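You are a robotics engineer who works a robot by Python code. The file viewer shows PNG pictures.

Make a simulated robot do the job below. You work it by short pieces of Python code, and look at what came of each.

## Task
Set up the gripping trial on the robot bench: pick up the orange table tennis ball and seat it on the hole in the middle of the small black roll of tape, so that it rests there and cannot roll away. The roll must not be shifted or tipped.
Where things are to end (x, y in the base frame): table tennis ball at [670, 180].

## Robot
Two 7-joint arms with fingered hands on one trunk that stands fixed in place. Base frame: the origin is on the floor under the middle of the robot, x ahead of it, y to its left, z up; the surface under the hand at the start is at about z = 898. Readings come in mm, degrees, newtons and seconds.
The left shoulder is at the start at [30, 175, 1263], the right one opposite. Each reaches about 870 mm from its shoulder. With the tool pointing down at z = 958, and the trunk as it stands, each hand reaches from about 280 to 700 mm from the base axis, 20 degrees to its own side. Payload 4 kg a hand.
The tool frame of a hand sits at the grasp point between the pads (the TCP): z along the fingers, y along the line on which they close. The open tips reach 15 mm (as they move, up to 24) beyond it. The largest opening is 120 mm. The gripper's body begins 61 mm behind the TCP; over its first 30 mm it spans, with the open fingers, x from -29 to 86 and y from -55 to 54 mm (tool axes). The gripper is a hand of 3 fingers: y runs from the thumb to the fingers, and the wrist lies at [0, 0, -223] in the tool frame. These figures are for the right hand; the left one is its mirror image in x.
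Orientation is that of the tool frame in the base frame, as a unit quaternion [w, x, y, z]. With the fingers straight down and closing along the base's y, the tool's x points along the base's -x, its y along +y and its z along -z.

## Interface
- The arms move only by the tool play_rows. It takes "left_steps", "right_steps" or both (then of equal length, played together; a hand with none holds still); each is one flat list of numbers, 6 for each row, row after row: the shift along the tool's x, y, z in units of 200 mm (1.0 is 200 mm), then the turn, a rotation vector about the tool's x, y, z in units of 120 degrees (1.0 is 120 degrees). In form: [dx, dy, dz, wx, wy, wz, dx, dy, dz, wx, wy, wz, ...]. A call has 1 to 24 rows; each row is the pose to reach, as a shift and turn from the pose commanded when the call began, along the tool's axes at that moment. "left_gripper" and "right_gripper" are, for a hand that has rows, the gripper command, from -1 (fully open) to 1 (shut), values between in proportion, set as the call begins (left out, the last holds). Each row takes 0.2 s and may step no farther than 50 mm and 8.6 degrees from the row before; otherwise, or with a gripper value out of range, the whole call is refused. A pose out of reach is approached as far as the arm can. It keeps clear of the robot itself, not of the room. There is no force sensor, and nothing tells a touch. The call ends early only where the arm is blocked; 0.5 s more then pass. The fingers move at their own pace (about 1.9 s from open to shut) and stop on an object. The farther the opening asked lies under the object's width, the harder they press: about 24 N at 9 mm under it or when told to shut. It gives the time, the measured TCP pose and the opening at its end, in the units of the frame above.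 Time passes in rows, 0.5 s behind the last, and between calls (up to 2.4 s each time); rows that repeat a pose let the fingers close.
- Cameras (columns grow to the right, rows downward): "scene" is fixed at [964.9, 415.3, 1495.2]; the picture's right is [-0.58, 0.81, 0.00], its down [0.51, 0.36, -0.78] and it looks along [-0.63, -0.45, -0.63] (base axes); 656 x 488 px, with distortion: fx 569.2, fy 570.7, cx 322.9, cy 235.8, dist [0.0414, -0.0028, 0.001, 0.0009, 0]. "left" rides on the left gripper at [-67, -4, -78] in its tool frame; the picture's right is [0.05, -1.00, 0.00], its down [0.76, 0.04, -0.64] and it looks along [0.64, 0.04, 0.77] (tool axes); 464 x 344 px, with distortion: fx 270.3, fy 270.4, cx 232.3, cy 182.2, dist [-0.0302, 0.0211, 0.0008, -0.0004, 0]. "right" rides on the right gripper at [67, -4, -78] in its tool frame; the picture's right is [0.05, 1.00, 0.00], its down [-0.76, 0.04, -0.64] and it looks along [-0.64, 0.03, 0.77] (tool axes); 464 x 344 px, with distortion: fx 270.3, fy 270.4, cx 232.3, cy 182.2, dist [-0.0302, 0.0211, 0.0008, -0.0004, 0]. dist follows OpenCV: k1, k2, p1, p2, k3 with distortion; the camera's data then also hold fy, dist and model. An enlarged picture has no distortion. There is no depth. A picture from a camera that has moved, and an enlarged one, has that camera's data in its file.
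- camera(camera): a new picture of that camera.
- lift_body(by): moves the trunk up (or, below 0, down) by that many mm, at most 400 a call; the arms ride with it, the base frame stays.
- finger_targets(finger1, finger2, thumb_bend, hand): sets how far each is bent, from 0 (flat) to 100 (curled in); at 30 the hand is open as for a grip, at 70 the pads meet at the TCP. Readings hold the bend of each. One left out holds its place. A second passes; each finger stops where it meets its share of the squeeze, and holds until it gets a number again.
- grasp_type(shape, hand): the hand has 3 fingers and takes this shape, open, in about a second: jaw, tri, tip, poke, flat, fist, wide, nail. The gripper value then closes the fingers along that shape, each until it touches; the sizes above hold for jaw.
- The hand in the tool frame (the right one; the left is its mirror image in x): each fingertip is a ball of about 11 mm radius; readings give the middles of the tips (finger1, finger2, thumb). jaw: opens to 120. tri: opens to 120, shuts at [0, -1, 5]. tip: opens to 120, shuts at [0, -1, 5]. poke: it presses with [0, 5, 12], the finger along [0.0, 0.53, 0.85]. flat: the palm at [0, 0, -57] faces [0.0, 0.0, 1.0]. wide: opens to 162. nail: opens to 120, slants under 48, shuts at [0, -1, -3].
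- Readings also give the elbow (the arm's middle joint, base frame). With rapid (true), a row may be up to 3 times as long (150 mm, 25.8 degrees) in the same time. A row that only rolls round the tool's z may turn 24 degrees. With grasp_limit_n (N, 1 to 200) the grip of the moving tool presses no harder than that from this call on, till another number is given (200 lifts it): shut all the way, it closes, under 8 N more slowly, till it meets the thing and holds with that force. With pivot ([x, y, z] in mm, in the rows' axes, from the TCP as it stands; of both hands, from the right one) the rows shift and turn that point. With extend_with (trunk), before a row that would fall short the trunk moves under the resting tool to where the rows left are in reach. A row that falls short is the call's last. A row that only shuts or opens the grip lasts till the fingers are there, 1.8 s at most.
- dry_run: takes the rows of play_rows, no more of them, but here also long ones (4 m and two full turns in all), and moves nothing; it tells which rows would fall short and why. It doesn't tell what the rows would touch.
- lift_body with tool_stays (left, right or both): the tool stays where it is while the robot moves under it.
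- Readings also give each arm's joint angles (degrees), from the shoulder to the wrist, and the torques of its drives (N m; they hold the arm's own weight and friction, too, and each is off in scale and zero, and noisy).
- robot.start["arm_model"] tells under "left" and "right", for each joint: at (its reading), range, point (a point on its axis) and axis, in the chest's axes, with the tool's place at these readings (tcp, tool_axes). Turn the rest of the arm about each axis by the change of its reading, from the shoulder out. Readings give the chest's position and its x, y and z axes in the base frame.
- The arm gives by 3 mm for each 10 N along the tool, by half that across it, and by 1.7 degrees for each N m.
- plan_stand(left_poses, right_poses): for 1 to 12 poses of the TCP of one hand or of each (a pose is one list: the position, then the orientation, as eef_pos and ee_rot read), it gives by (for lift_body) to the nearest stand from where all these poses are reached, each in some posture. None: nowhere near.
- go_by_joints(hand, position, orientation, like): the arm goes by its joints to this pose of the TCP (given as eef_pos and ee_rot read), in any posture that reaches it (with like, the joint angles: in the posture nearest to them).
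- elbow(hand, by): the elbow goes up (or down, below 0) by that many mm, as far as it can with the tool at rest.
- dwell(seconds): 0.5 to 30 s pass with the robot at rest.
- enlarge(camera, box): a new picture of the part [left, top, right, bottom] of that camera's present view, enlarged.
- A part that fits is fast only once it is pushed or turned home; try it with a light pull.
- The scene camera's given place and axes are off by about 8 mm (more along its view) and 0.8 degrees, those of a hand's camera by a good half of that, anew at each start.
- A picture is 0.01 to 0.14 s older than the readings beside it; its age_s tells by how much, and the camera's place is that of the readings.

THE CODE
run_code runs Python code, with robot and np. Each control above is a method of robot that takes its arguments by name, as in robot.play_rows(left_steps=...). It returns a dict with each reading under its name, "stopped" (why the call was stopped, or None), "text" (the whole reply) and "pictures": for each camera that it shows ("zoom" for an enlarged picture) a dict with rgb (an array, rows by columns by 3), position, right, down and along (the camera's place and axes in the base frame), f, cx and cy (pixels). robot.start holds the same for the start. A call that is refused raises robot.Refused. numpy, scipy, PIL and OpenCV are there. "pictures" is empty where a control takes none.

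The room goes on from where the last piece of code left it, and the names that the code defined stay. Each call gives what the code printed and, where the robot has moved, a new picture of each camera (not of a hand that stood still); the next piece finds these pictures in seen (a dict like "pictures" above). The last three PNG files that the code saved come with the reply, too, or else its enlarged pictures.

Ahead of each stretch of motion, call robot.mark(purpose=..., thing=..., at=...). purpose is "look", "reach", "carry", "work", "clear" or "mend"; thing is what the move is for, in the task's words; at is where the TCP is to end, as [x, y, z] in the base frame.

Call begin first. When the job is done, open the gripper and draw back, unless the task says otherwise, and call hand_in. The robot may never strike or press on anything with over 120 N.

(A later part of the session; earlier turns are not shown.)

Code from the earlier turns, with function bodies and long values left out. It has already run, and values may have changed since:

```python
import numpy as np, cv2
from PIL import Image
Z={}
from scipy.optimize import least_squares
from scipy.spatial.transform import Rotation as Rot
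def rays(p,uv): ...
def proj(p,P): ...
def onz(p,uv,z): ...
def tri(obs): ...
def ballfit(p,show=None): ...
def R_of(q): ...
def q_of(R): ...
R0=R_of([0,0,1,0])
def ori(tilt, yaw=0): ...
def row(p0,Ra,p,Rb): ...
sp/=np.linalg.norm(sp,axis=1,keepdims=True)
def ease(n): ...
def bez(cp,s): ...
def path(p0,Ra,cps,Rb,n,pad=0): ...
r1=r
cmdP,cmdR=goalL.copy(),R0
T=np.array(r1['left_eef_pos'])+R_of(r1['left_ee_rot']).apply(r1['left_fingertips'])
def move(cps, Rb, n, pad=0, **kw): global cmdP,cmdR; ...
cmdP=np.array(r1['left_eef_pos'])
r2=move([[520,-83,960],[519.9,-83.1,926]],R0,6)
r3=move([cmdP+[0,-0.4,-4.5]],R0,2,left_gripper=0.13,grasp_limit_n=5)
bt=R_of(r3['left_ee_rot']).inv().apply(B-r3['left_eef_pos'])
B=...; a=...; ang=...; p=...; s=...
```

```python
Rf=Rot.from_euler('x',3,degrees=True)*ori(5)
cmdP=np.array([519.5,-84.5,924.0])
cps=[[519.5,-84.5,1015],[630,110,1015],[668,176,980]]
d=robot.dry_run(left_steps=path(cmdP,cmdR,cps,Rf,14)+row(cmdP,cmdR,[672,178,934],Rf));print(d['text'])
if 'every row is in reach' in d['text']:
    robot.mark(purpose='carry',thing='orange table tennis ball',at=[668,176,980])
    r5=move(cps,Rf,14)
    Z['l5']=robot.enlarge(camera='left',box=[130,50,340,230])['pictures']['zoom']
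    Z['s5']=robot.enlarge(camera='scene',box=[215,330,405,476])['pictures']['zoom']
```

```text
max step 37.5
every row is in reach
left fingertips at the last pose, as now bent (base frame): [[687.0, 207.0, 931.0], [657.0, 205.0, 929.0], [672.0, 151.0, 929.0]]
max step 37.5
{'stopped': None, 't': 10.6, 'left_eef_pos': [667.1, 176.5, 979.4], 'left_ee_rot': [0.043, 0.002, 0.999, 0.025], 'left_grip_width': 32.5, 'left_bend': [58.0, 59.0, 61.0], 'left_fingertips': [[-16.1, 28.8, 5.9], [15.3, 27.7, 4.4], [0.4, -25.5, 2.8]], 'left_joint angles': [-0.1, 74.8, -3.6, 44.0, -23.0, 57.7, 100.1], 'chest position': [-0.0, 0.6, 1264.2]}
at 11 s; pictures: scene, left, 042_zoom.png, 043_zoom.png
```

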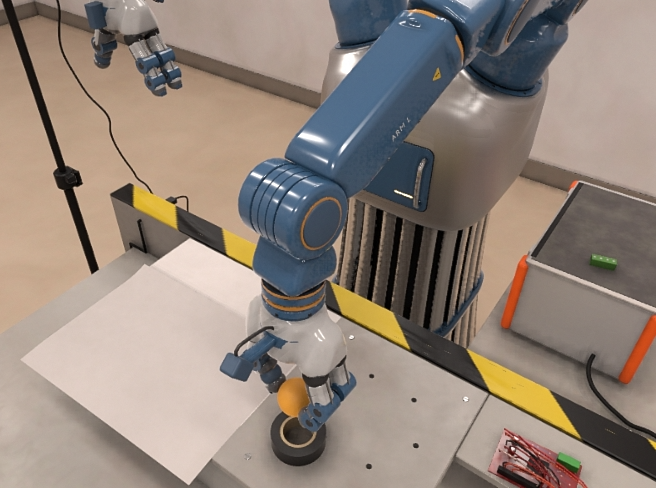

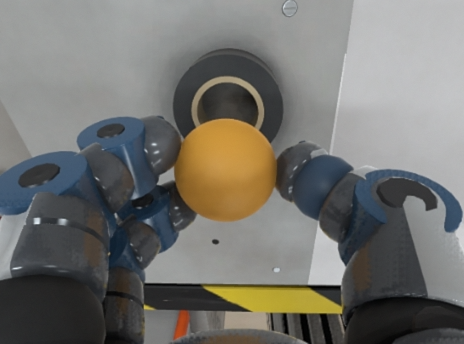

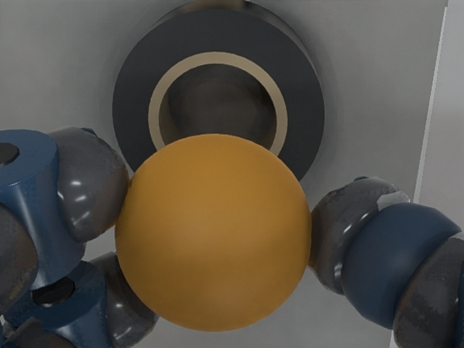

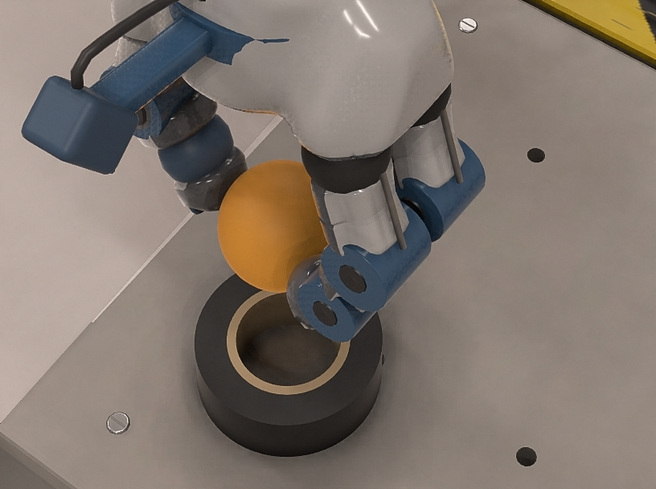

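```python
def ballfit2(p,c0,r0,angs):
    img=cv2.GaussianBlur(p['rgb'].astype(np.float32),(0,0),0.8);ch=img[...,0]-img[...,2]
    from scipy.ndimage import map_coordinates
    pts=[]
    for t in np.radians(angs):
        rr=np.arange(r0-9,r0+9,0.25);u=c0[0]+rr*np.cos(t);v=c0[1]+rr*np.sin(t)
        g=np.gradient(map_coordinates(ch,[v,u],order=1));i=np.argmin(g);pts.append((u[i],v[i]))
    d=rays(p,pts);a0=rays(p,c0)[0]
    def f(x):
        a=a0+x[0]*p['right']+x[1]*p['down'];a/=np.linalg.norm(a)
        return (np.arccos(d@a)-x[2])*p['f']
    r=least_squares(f,[0,0,r0/p['f']],loss='soft_l1',f_scale=0.5)
    a=a0+r.x[0]*p['right']+r.x[1]*p['down'];a/=np.linalg.norm(a)
    return a,r.x[2],np.median(abs(r.fun))
from scipy.ndimage import map_coordinates
def ringfit(p,C,rad,angs,sign,w=2.0):
    img=cv2.GaussianBlur(p['rgb'].astype(np.float32),(0,0),0.8)[...,0]
    C=np.array(C,float)
    for it in range(3):
        pts=[]
        for t in np.radians(angs):
            rr=np.arange(rad-w,rad+w,0.05);uv=proj(p,C+np.stack([rr*np.cos(t),rr*np.sin(t),0*rr],1))
            g=sign*np.gradient(map_coordinates(img,[uv[:,1],uv[:,0]],order=1));pts.append(uv[np.argmax(g)])
        P=onz(p,pts,C[2])
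        r=least_squares(lambda x:np.hypot(P[:,0]-x[0],P[:,1]-x[1])-x[2],[C[0],C[1],rad],loss='soft_l1',f_scale=0.1)
        C[:2]=r.x[:2];rad=r.x[2]
    return C,rad,np.median(abs(r.fun))
l5,s5,sr=Z['l5'],Z['s5'],Z['sr']
aL,angL,e=ballfit2(l5,(213,232),98,np.arange(0,360,5));BL=l5['position']+aL*20/np.sin(angL);print('ball hand',BL,e,R_of(r5['left_ee_rot']).inv().apply(BL-r5['left_eef_pos']))
aS,angS,e=ballfit2(s5,(282,226),65,np.arange(95,285,4));BS=s5['position']+aS*20/np.sin(angS);print('ball scene',BS,e)
z=917
c=onz(l5,(217.5,117),z)[0];r_=np.linalg.norm(onz(l5,(148,117),z)[0]-c)
CLo=ringfit(l5,c,r_,np.arange(-105,106,4),-1);CLi=ringfit(l5,CLo[0],CLo[1]*0.85,np.arange(-100,101,4),1,1.5);print('hand',CLo,CLi)
c=onz(sr,(324,221),z)[0]
CSo=ringfit(sr,c,20.6,np.arange(0,360,4),-1);CSi=ringfit(sr,CSo[0],17.6,np.arange(0,360,4),1,1.5);print('scene',CSo,CSi)
# scene camera corrected so that the ball agrees with the hand camera
dist=np.linalg.norm(BL-s5['position']);shift=BL-(s5['position']+aS*dist);print('shift',shift,dist,20/np.sin(angS))
dS=CSo[0]-sr['position'];dS/=np.linalg.norm(dS);dL=CLo[0]-l5['position'];dL/=np.linalg.norm(dL)
print(tri([(sr['position']+shift,dS),(l5['position'],dL)]))
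for z in [908,911,914,917,920]:
    kl=(z-l5['position'][2])/(917-l5['position'][2]);ks=(z-sr['position'][2]-shift[2])/(917-sr['position'][2])
    print(z,(l5['position']+kl*(CLo[0]-l5['position'])).round(1),round(CLo[1]*kl,2),round(CLi[1]*kl,2),(sr['position']+shift+ks*(CSo[0]-sr['position'])).round(1),round(CSo[1]*ks,2),round(CSi[1]*ks,2))
```

```text
ball hand [669.98228241 180.34060495 972.32044352] 0.2063871108113584 [-2.24077853  3.48642229  7.48342765]
ball scene [684.00609378 180.37420903 983.33160629] 0.08846401226907738
hand (array([672.31038922, 183.37894254, 917.        ]), np.float64(20.26910805728058), np.float64(0.03737471289303329)) (array([672.32699084, 183.38329723, 917.        ]), np.float64(17.165427196766622), np.float64(0.04854603785842926))
scene (array([681.70981823, 179.13771662, 917.        ]), np.float64(20.717609597232798), np.float64(0.046602679143775916)) (array([681.7199009 , 179.14052111, 917.        ]), np.float64(17.63111189368917), np.float64(0.042113508246906406))
shift [-7.19800257  5.67516531  1.42739752] 644.6591409883364 629.3653678849754
(array([672.16797427, 183.43203764, 914.96819081]), [np.float64(0.5973620592359745), np.float64(0.5973620592358657)])
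908 [668.9 184.2 908. ] 21.53 18.23 [669.4 180.6 908. ] 21.09 17.95
911 [670. 184. 911.] 21.11 17.88 [670.9 181.8 911. ] 20.98 17.86
914 [671.2 183.7 914. ] 20.69 17.52 [672.3 183.  914. ] 20.88 17.77
917 [672.3 183.4 917. ] 20.27 17.17 [673.8 184.2 917. ] 20.77 17.67
920 [673.4 183.1 920. ] 19.85 16.81 [675.3 185.5 920. ] 20.66 17.58
at 11 s; pictures: none, as the robot has not moved
```

```python
delta=np.array([671.2,183.2,925.3])-BL
goal=cmdP+delta
robot.mark(purpose='carry',thing='orange table tennis ball',at=[round(float(v)) for v in np.array(r5['left_eef_pos'])+delta])
r6=move([[goal[0],goal[1],960],goal],Rf,8,1)
Z['l6']=robot.enlarge(camera='left',box=[120,80,340,260])['pictures']['zoom']
Z['s6']=robot.enlarge(camera='scene',box=[244,380,364,476])['pictures']['zoom']
p=Z['l6'];a,ang,s=ballfit(p);print(p['position']+a*20/np.sin(ang),s)
```

```text
max step 9.0
{'stopped': None, 't': 12.5, 'left_eef_pos': [669.3, 177.8, 933.1], 'left_ee_rot': [0.044, 0.001, 0.999, 0.026], 'left_grip_width': 31.1, 'left_bend': [57.0, 59.0, 61.0], 'left_fingertips': [[-15.1, 29.3, 4.9], [16.2, 26.7, 4.0], [0.4, -25.5, 2.8]], 'left_joint angles': [1.5, 81.5, -4.0, 37.8, -22.7, 56.7, 99.0], 'chest position': [-0.4, 0.5, 1264.2]}
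[671.58269358 179.3711608  925.667419  ] 1.0922506968587986
at 13 s; pictures: scene, left, 046_zoom.png, 047_zoom.png
```

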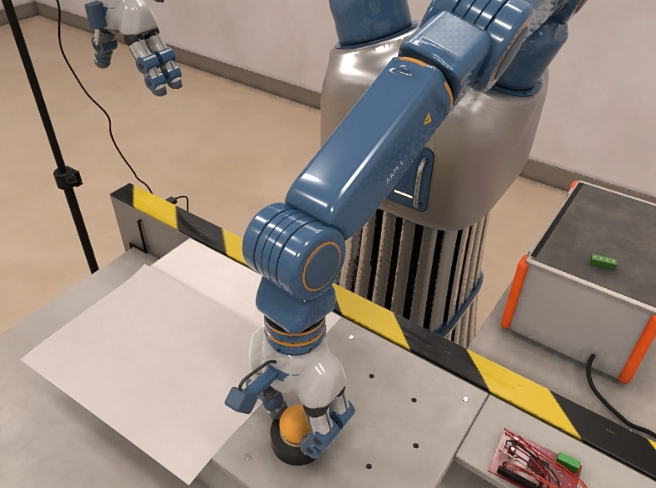

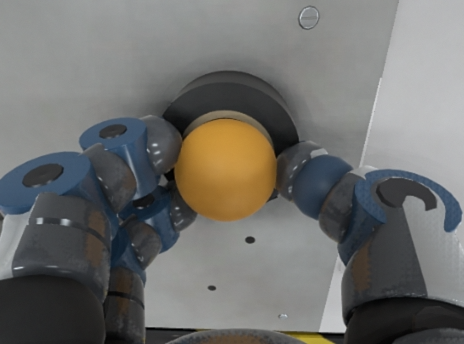

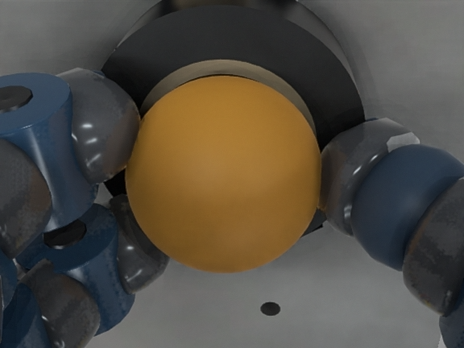

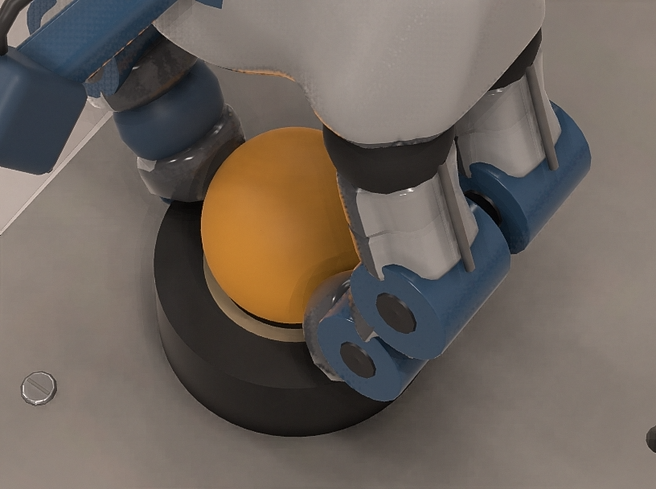

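```python
l6,s6=Z['l6'],Z['s6']
aL,angL,e=ballfit2(l6,(223,174),98,np.arange(0,360,5));B6=l6['position']+aL*20/np.sin(angL);print('ball hand',B6,e,R_of(r6['left_ee_rot']).inv().apply(B6-r6['left_eef_pos']))
aS,angS,e=ballfit2(s6,(296,225),96,np.arange(95,280,4));print('ball scene',s6['position']+shift+aS*20/np.sin(angS)*644.66/629.37,e)
print('tri',tri([(s6['position']+shift,aS),(l6['position'],aL)]))
for z in [912,914,916]:
    print('ring hand',ringfit(l6,[671.2,182.5,z],20.8,np.arange(-55,56,3),-1,3))
print('ring scene',ringfit(s6,CSo[0],CSo[1],np.arange(-40,46,3),-1,1.5),CSo)
im=s6['rgb'].copy();t=np.linspace(0,2*np.pi,200)
cv2.polylines(im,[np.round(proj(s6,CSo[0]+CSo[1]*np.stack([np.cos(t),np.sin(t),0*t],1))).astype(np.int32)],True,(0,255,0),1)
Image.fromarray(im).save('s6.png')
```

```text
ball hand [671.45510007 179.38000339 925.73357055] 0.14237216676662195 [-1.49317125  1.19415647  7.59931443]
ball scene [672.01305148 182.06246143 926.09286252] 0.11711782446669605
tri (array([669.25009189, 179.95930241, 921.49835608]), [np.float64(0.42420928286926557), np.float64(0.42420928286947235)])
ring hand (array([674.52908509, 178.36552862, 912.        ]), np.float64(16.310512489406193), np.float64(0.2743837692554507))
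ring hand (array([675.57404704, 177.86636053, 914.        ]), np.float64(15.839836217259261), np.float64(0.2513479711126223))
ring hand (array([676.58757649, 177.64204126, 916.        ]), np.float64(15.538780959143635), np.float64(0.2727607738076525))
ring scene (array([680.78357784, 178.56686623, 917.        ]), np.float64(21.174311895365186), np.float64(0.02508520283499749)) (array([681.70981823, 179.13771662, 917.        ]), np.float64(20.717609597232798), np.float64(0.046602679143775916))
at 13 s; pictures: s6.png
```

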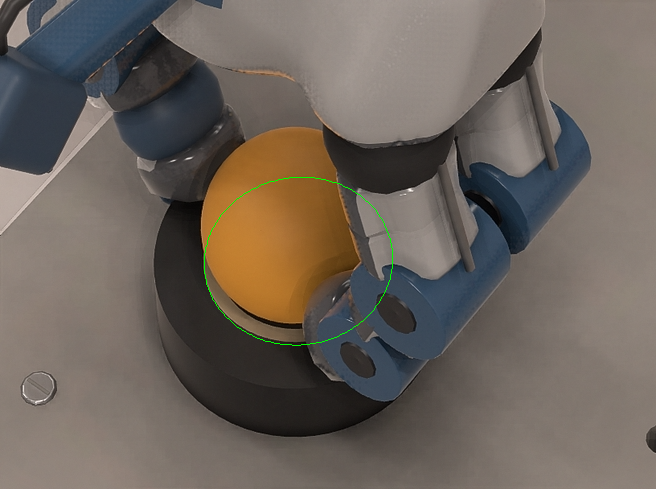

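```python
s7=robot.enlarge(camera='scene',box=[244,394,354,476])['pictures']['zoom']
print(s7['f'],s7['cx'],s7['cy'])
def rollcheck(p):
    out=[]
    for q in (sr,p):
        img=cv2.GaussianBlur(q['rgb'].astype(np.float32).mean(2),(0,0),1.0);o=[]
        for (u0,v0,du,dv) in [(158,235,1,0),(162,290,1,0),(200,372,.7,-.7),(324,427,0,1),(400,407,.5,.85),(324,318,0,1),(270,303,-.6,.8),(4,369,1,0),(44,369,1,0)]:
            s=np.arange(-9,9,0.1);g=abs(np.gradient(map_coordinates(img,[v0+s*dv,u0+s*du],order=3)));o.append(s[np.argmax(g)])
        out.append(o)
    print(np.round(out,1))
rollcheck(s7)
Image.fromarray(np.hstack([sr['rgb'],s7['rgb']])).save('cmp.png')
Image.fromarray(np.clip(128+2*(s7['rgb'].astype(int)-sr['rgb']),0,255).astype(np.uint8)).save('diff.png')
```

```text
3407.7 470.7 -937.1
[[-0.4 -0.  -4.5  1.1  2.3  0.5  3.9 -4.  -3.1]
 [-1.8 -0.8 -3.  -2.4 -1.5 -3.3  1.3 -4.  -3.2]]
at 13 s; pictures: cmp.png, diff.png
```

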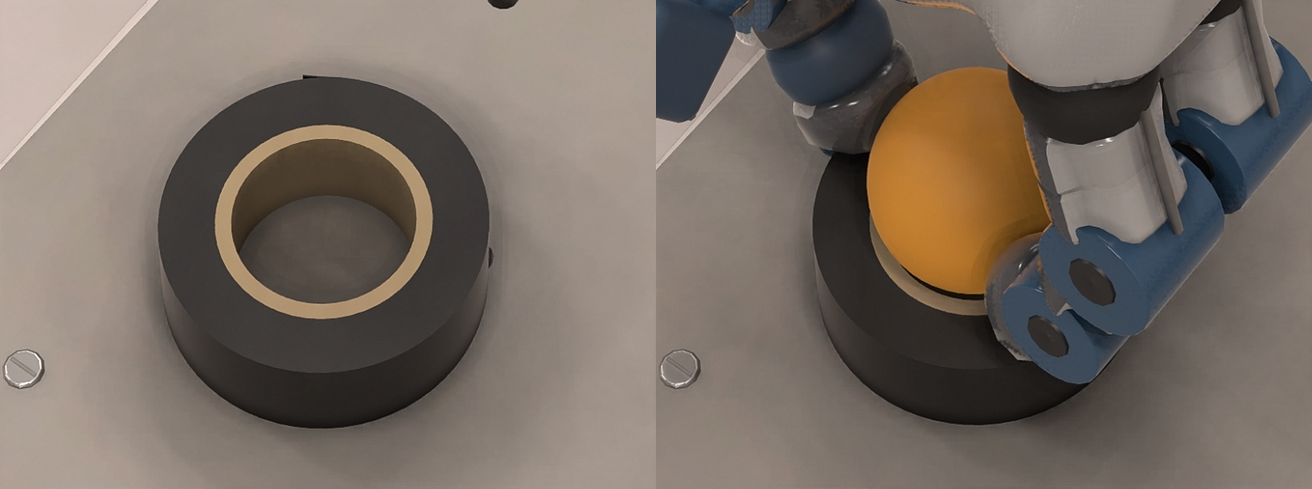

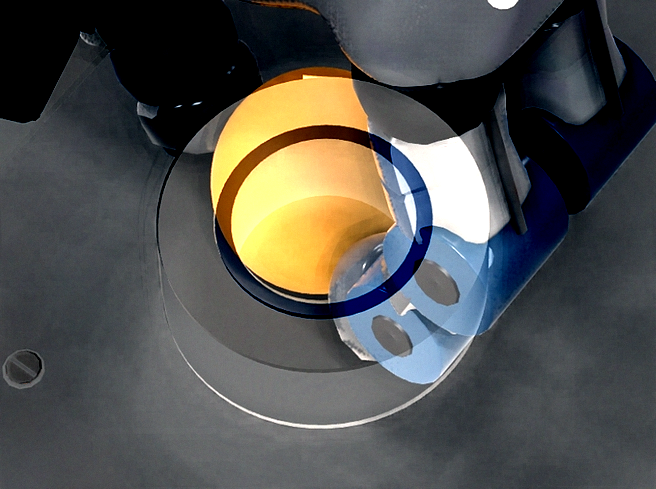

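```python
robot.mark(purpose='clear',thing='orange table tennis ball',at=[669,178,933])
r7=robot.play_rows(left_steps=[0]*6,left_gripper=-0.1)
print({k:r7[k] for k in ['stopped','t','left_eef_pos','left_grip_width','left_fingertips']})
s8=robot.enlarge(camera='scene',box=[244,394,354,476])['pictures']['zoom'];rollcheck(s8)
```

```text
{'stopped': None, 't': 14.2, 'left_eef_pos': [670.9, 178.8, 932.4], 'left_grip_width': 66.5, 'left_fingertips': [[-15.1, 42.7, 5.1], [15.1, 45.1, 4.4], [1.1, -45.0, 4.3]]}
[[-0.4 -0.  -4.5  1.1  2.3  0.5  3.9 -4.  -3.1]
 [-1.  -0.3 -3.  -1.8 -0.7 -2.5  1.5 -4.  -3.1]]
at 14 s; pictures: scene, left, 051_zoom.png
```

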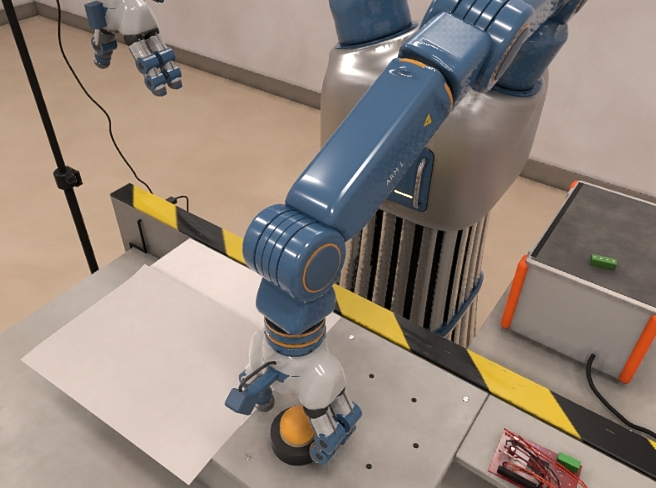

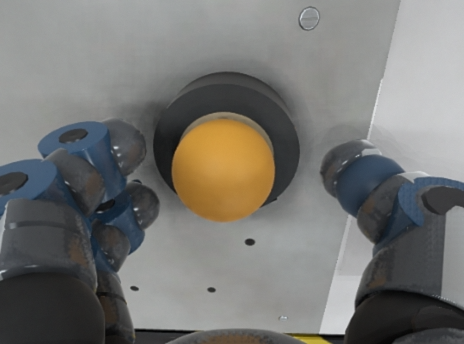

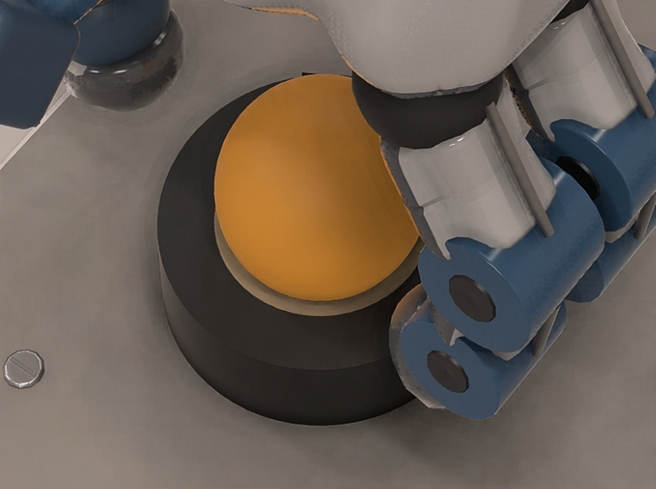

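```python
end=[575,185,1090]
robot.mark(purpose='clear',thing='orange table tennis ball',at=end)
r8=move([cmdP+[0,0,100],end],Rf,10,left_gripper=-1)
s9=robot.enlarge(camera='scene',box=[244,394,354,476])['pictures']['zoom'];rollcheck(s9)
for q in (s8,s9):
    a,ang,e=ballfit2(q,(324,187),111,np.arange(95,270,4));print(proj(q,q['position']+a*700).round(1),e)
print(ringfit(s9,CSo[0],CSo[1],np.arange(-20,90,3),-1,1.5),CSo)
Image.fromarray(np.hstack([sr['rgb'],s9['rgb']])).save('cmp.png')
```

```text
max step 29.7
{'stopped': None, 't': 16.6, 'left_eef_pos': [575.4, 184.6, 1089.2], 'left_ee_rot': [0.045, 0.002, 0.999, 0.026], 'left_grip_width': 118.1, 'left_bend': [30.0, 30.0, 31.0], 'left_fingertips': [[-14.7, 69.5, 4.6], [15.1, 70.7, 3.9], [0.4, -71.6, 3.7]], 'left_joint angles': [-4.1, 45.4, -3.3, 83.1, -27.4, 50.2, 108.4], 'chest position': [-0.5, -0.3, 1261.2]}
[[-0.4 -0.  -4.5  1.1  2.3  0.5  3.9 -4.  -3.1]
 [-1.1 -0.2 -3.  -1.8 -0.7 -2.5  1.5 -4.  -3.1]]
[[321.7 185.9]] 0.12710683104785803
[[321.6 185.9]] 0.12343991635708686
(array([681.21955913, 178.71398958, 917.        ]), np.float64(20.755266689728842), np.float64(0.017737409142114302)) (array([681.70981823, 179.13771662, 917.        ]), np.float64(20.717609597232798), np.float64(0.046602679143775916))
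at 17 s; pictures: scene, left, cmp.png
```

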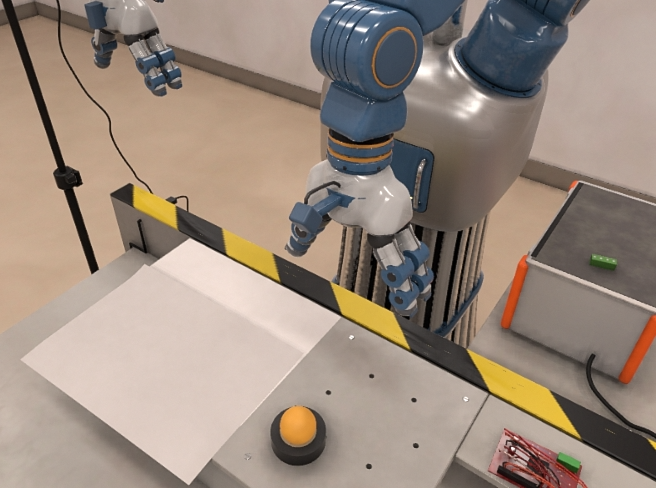

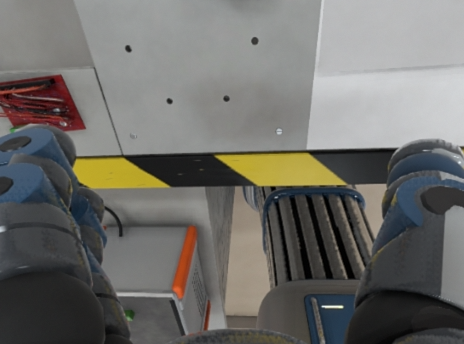

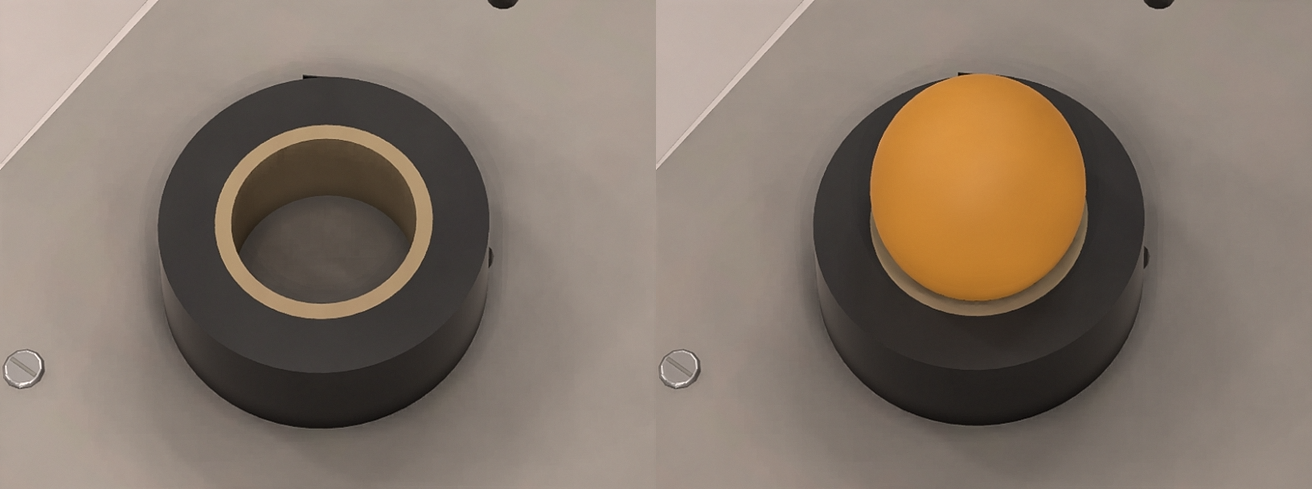

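Request:
hand_in()

```text
Handed in.
```

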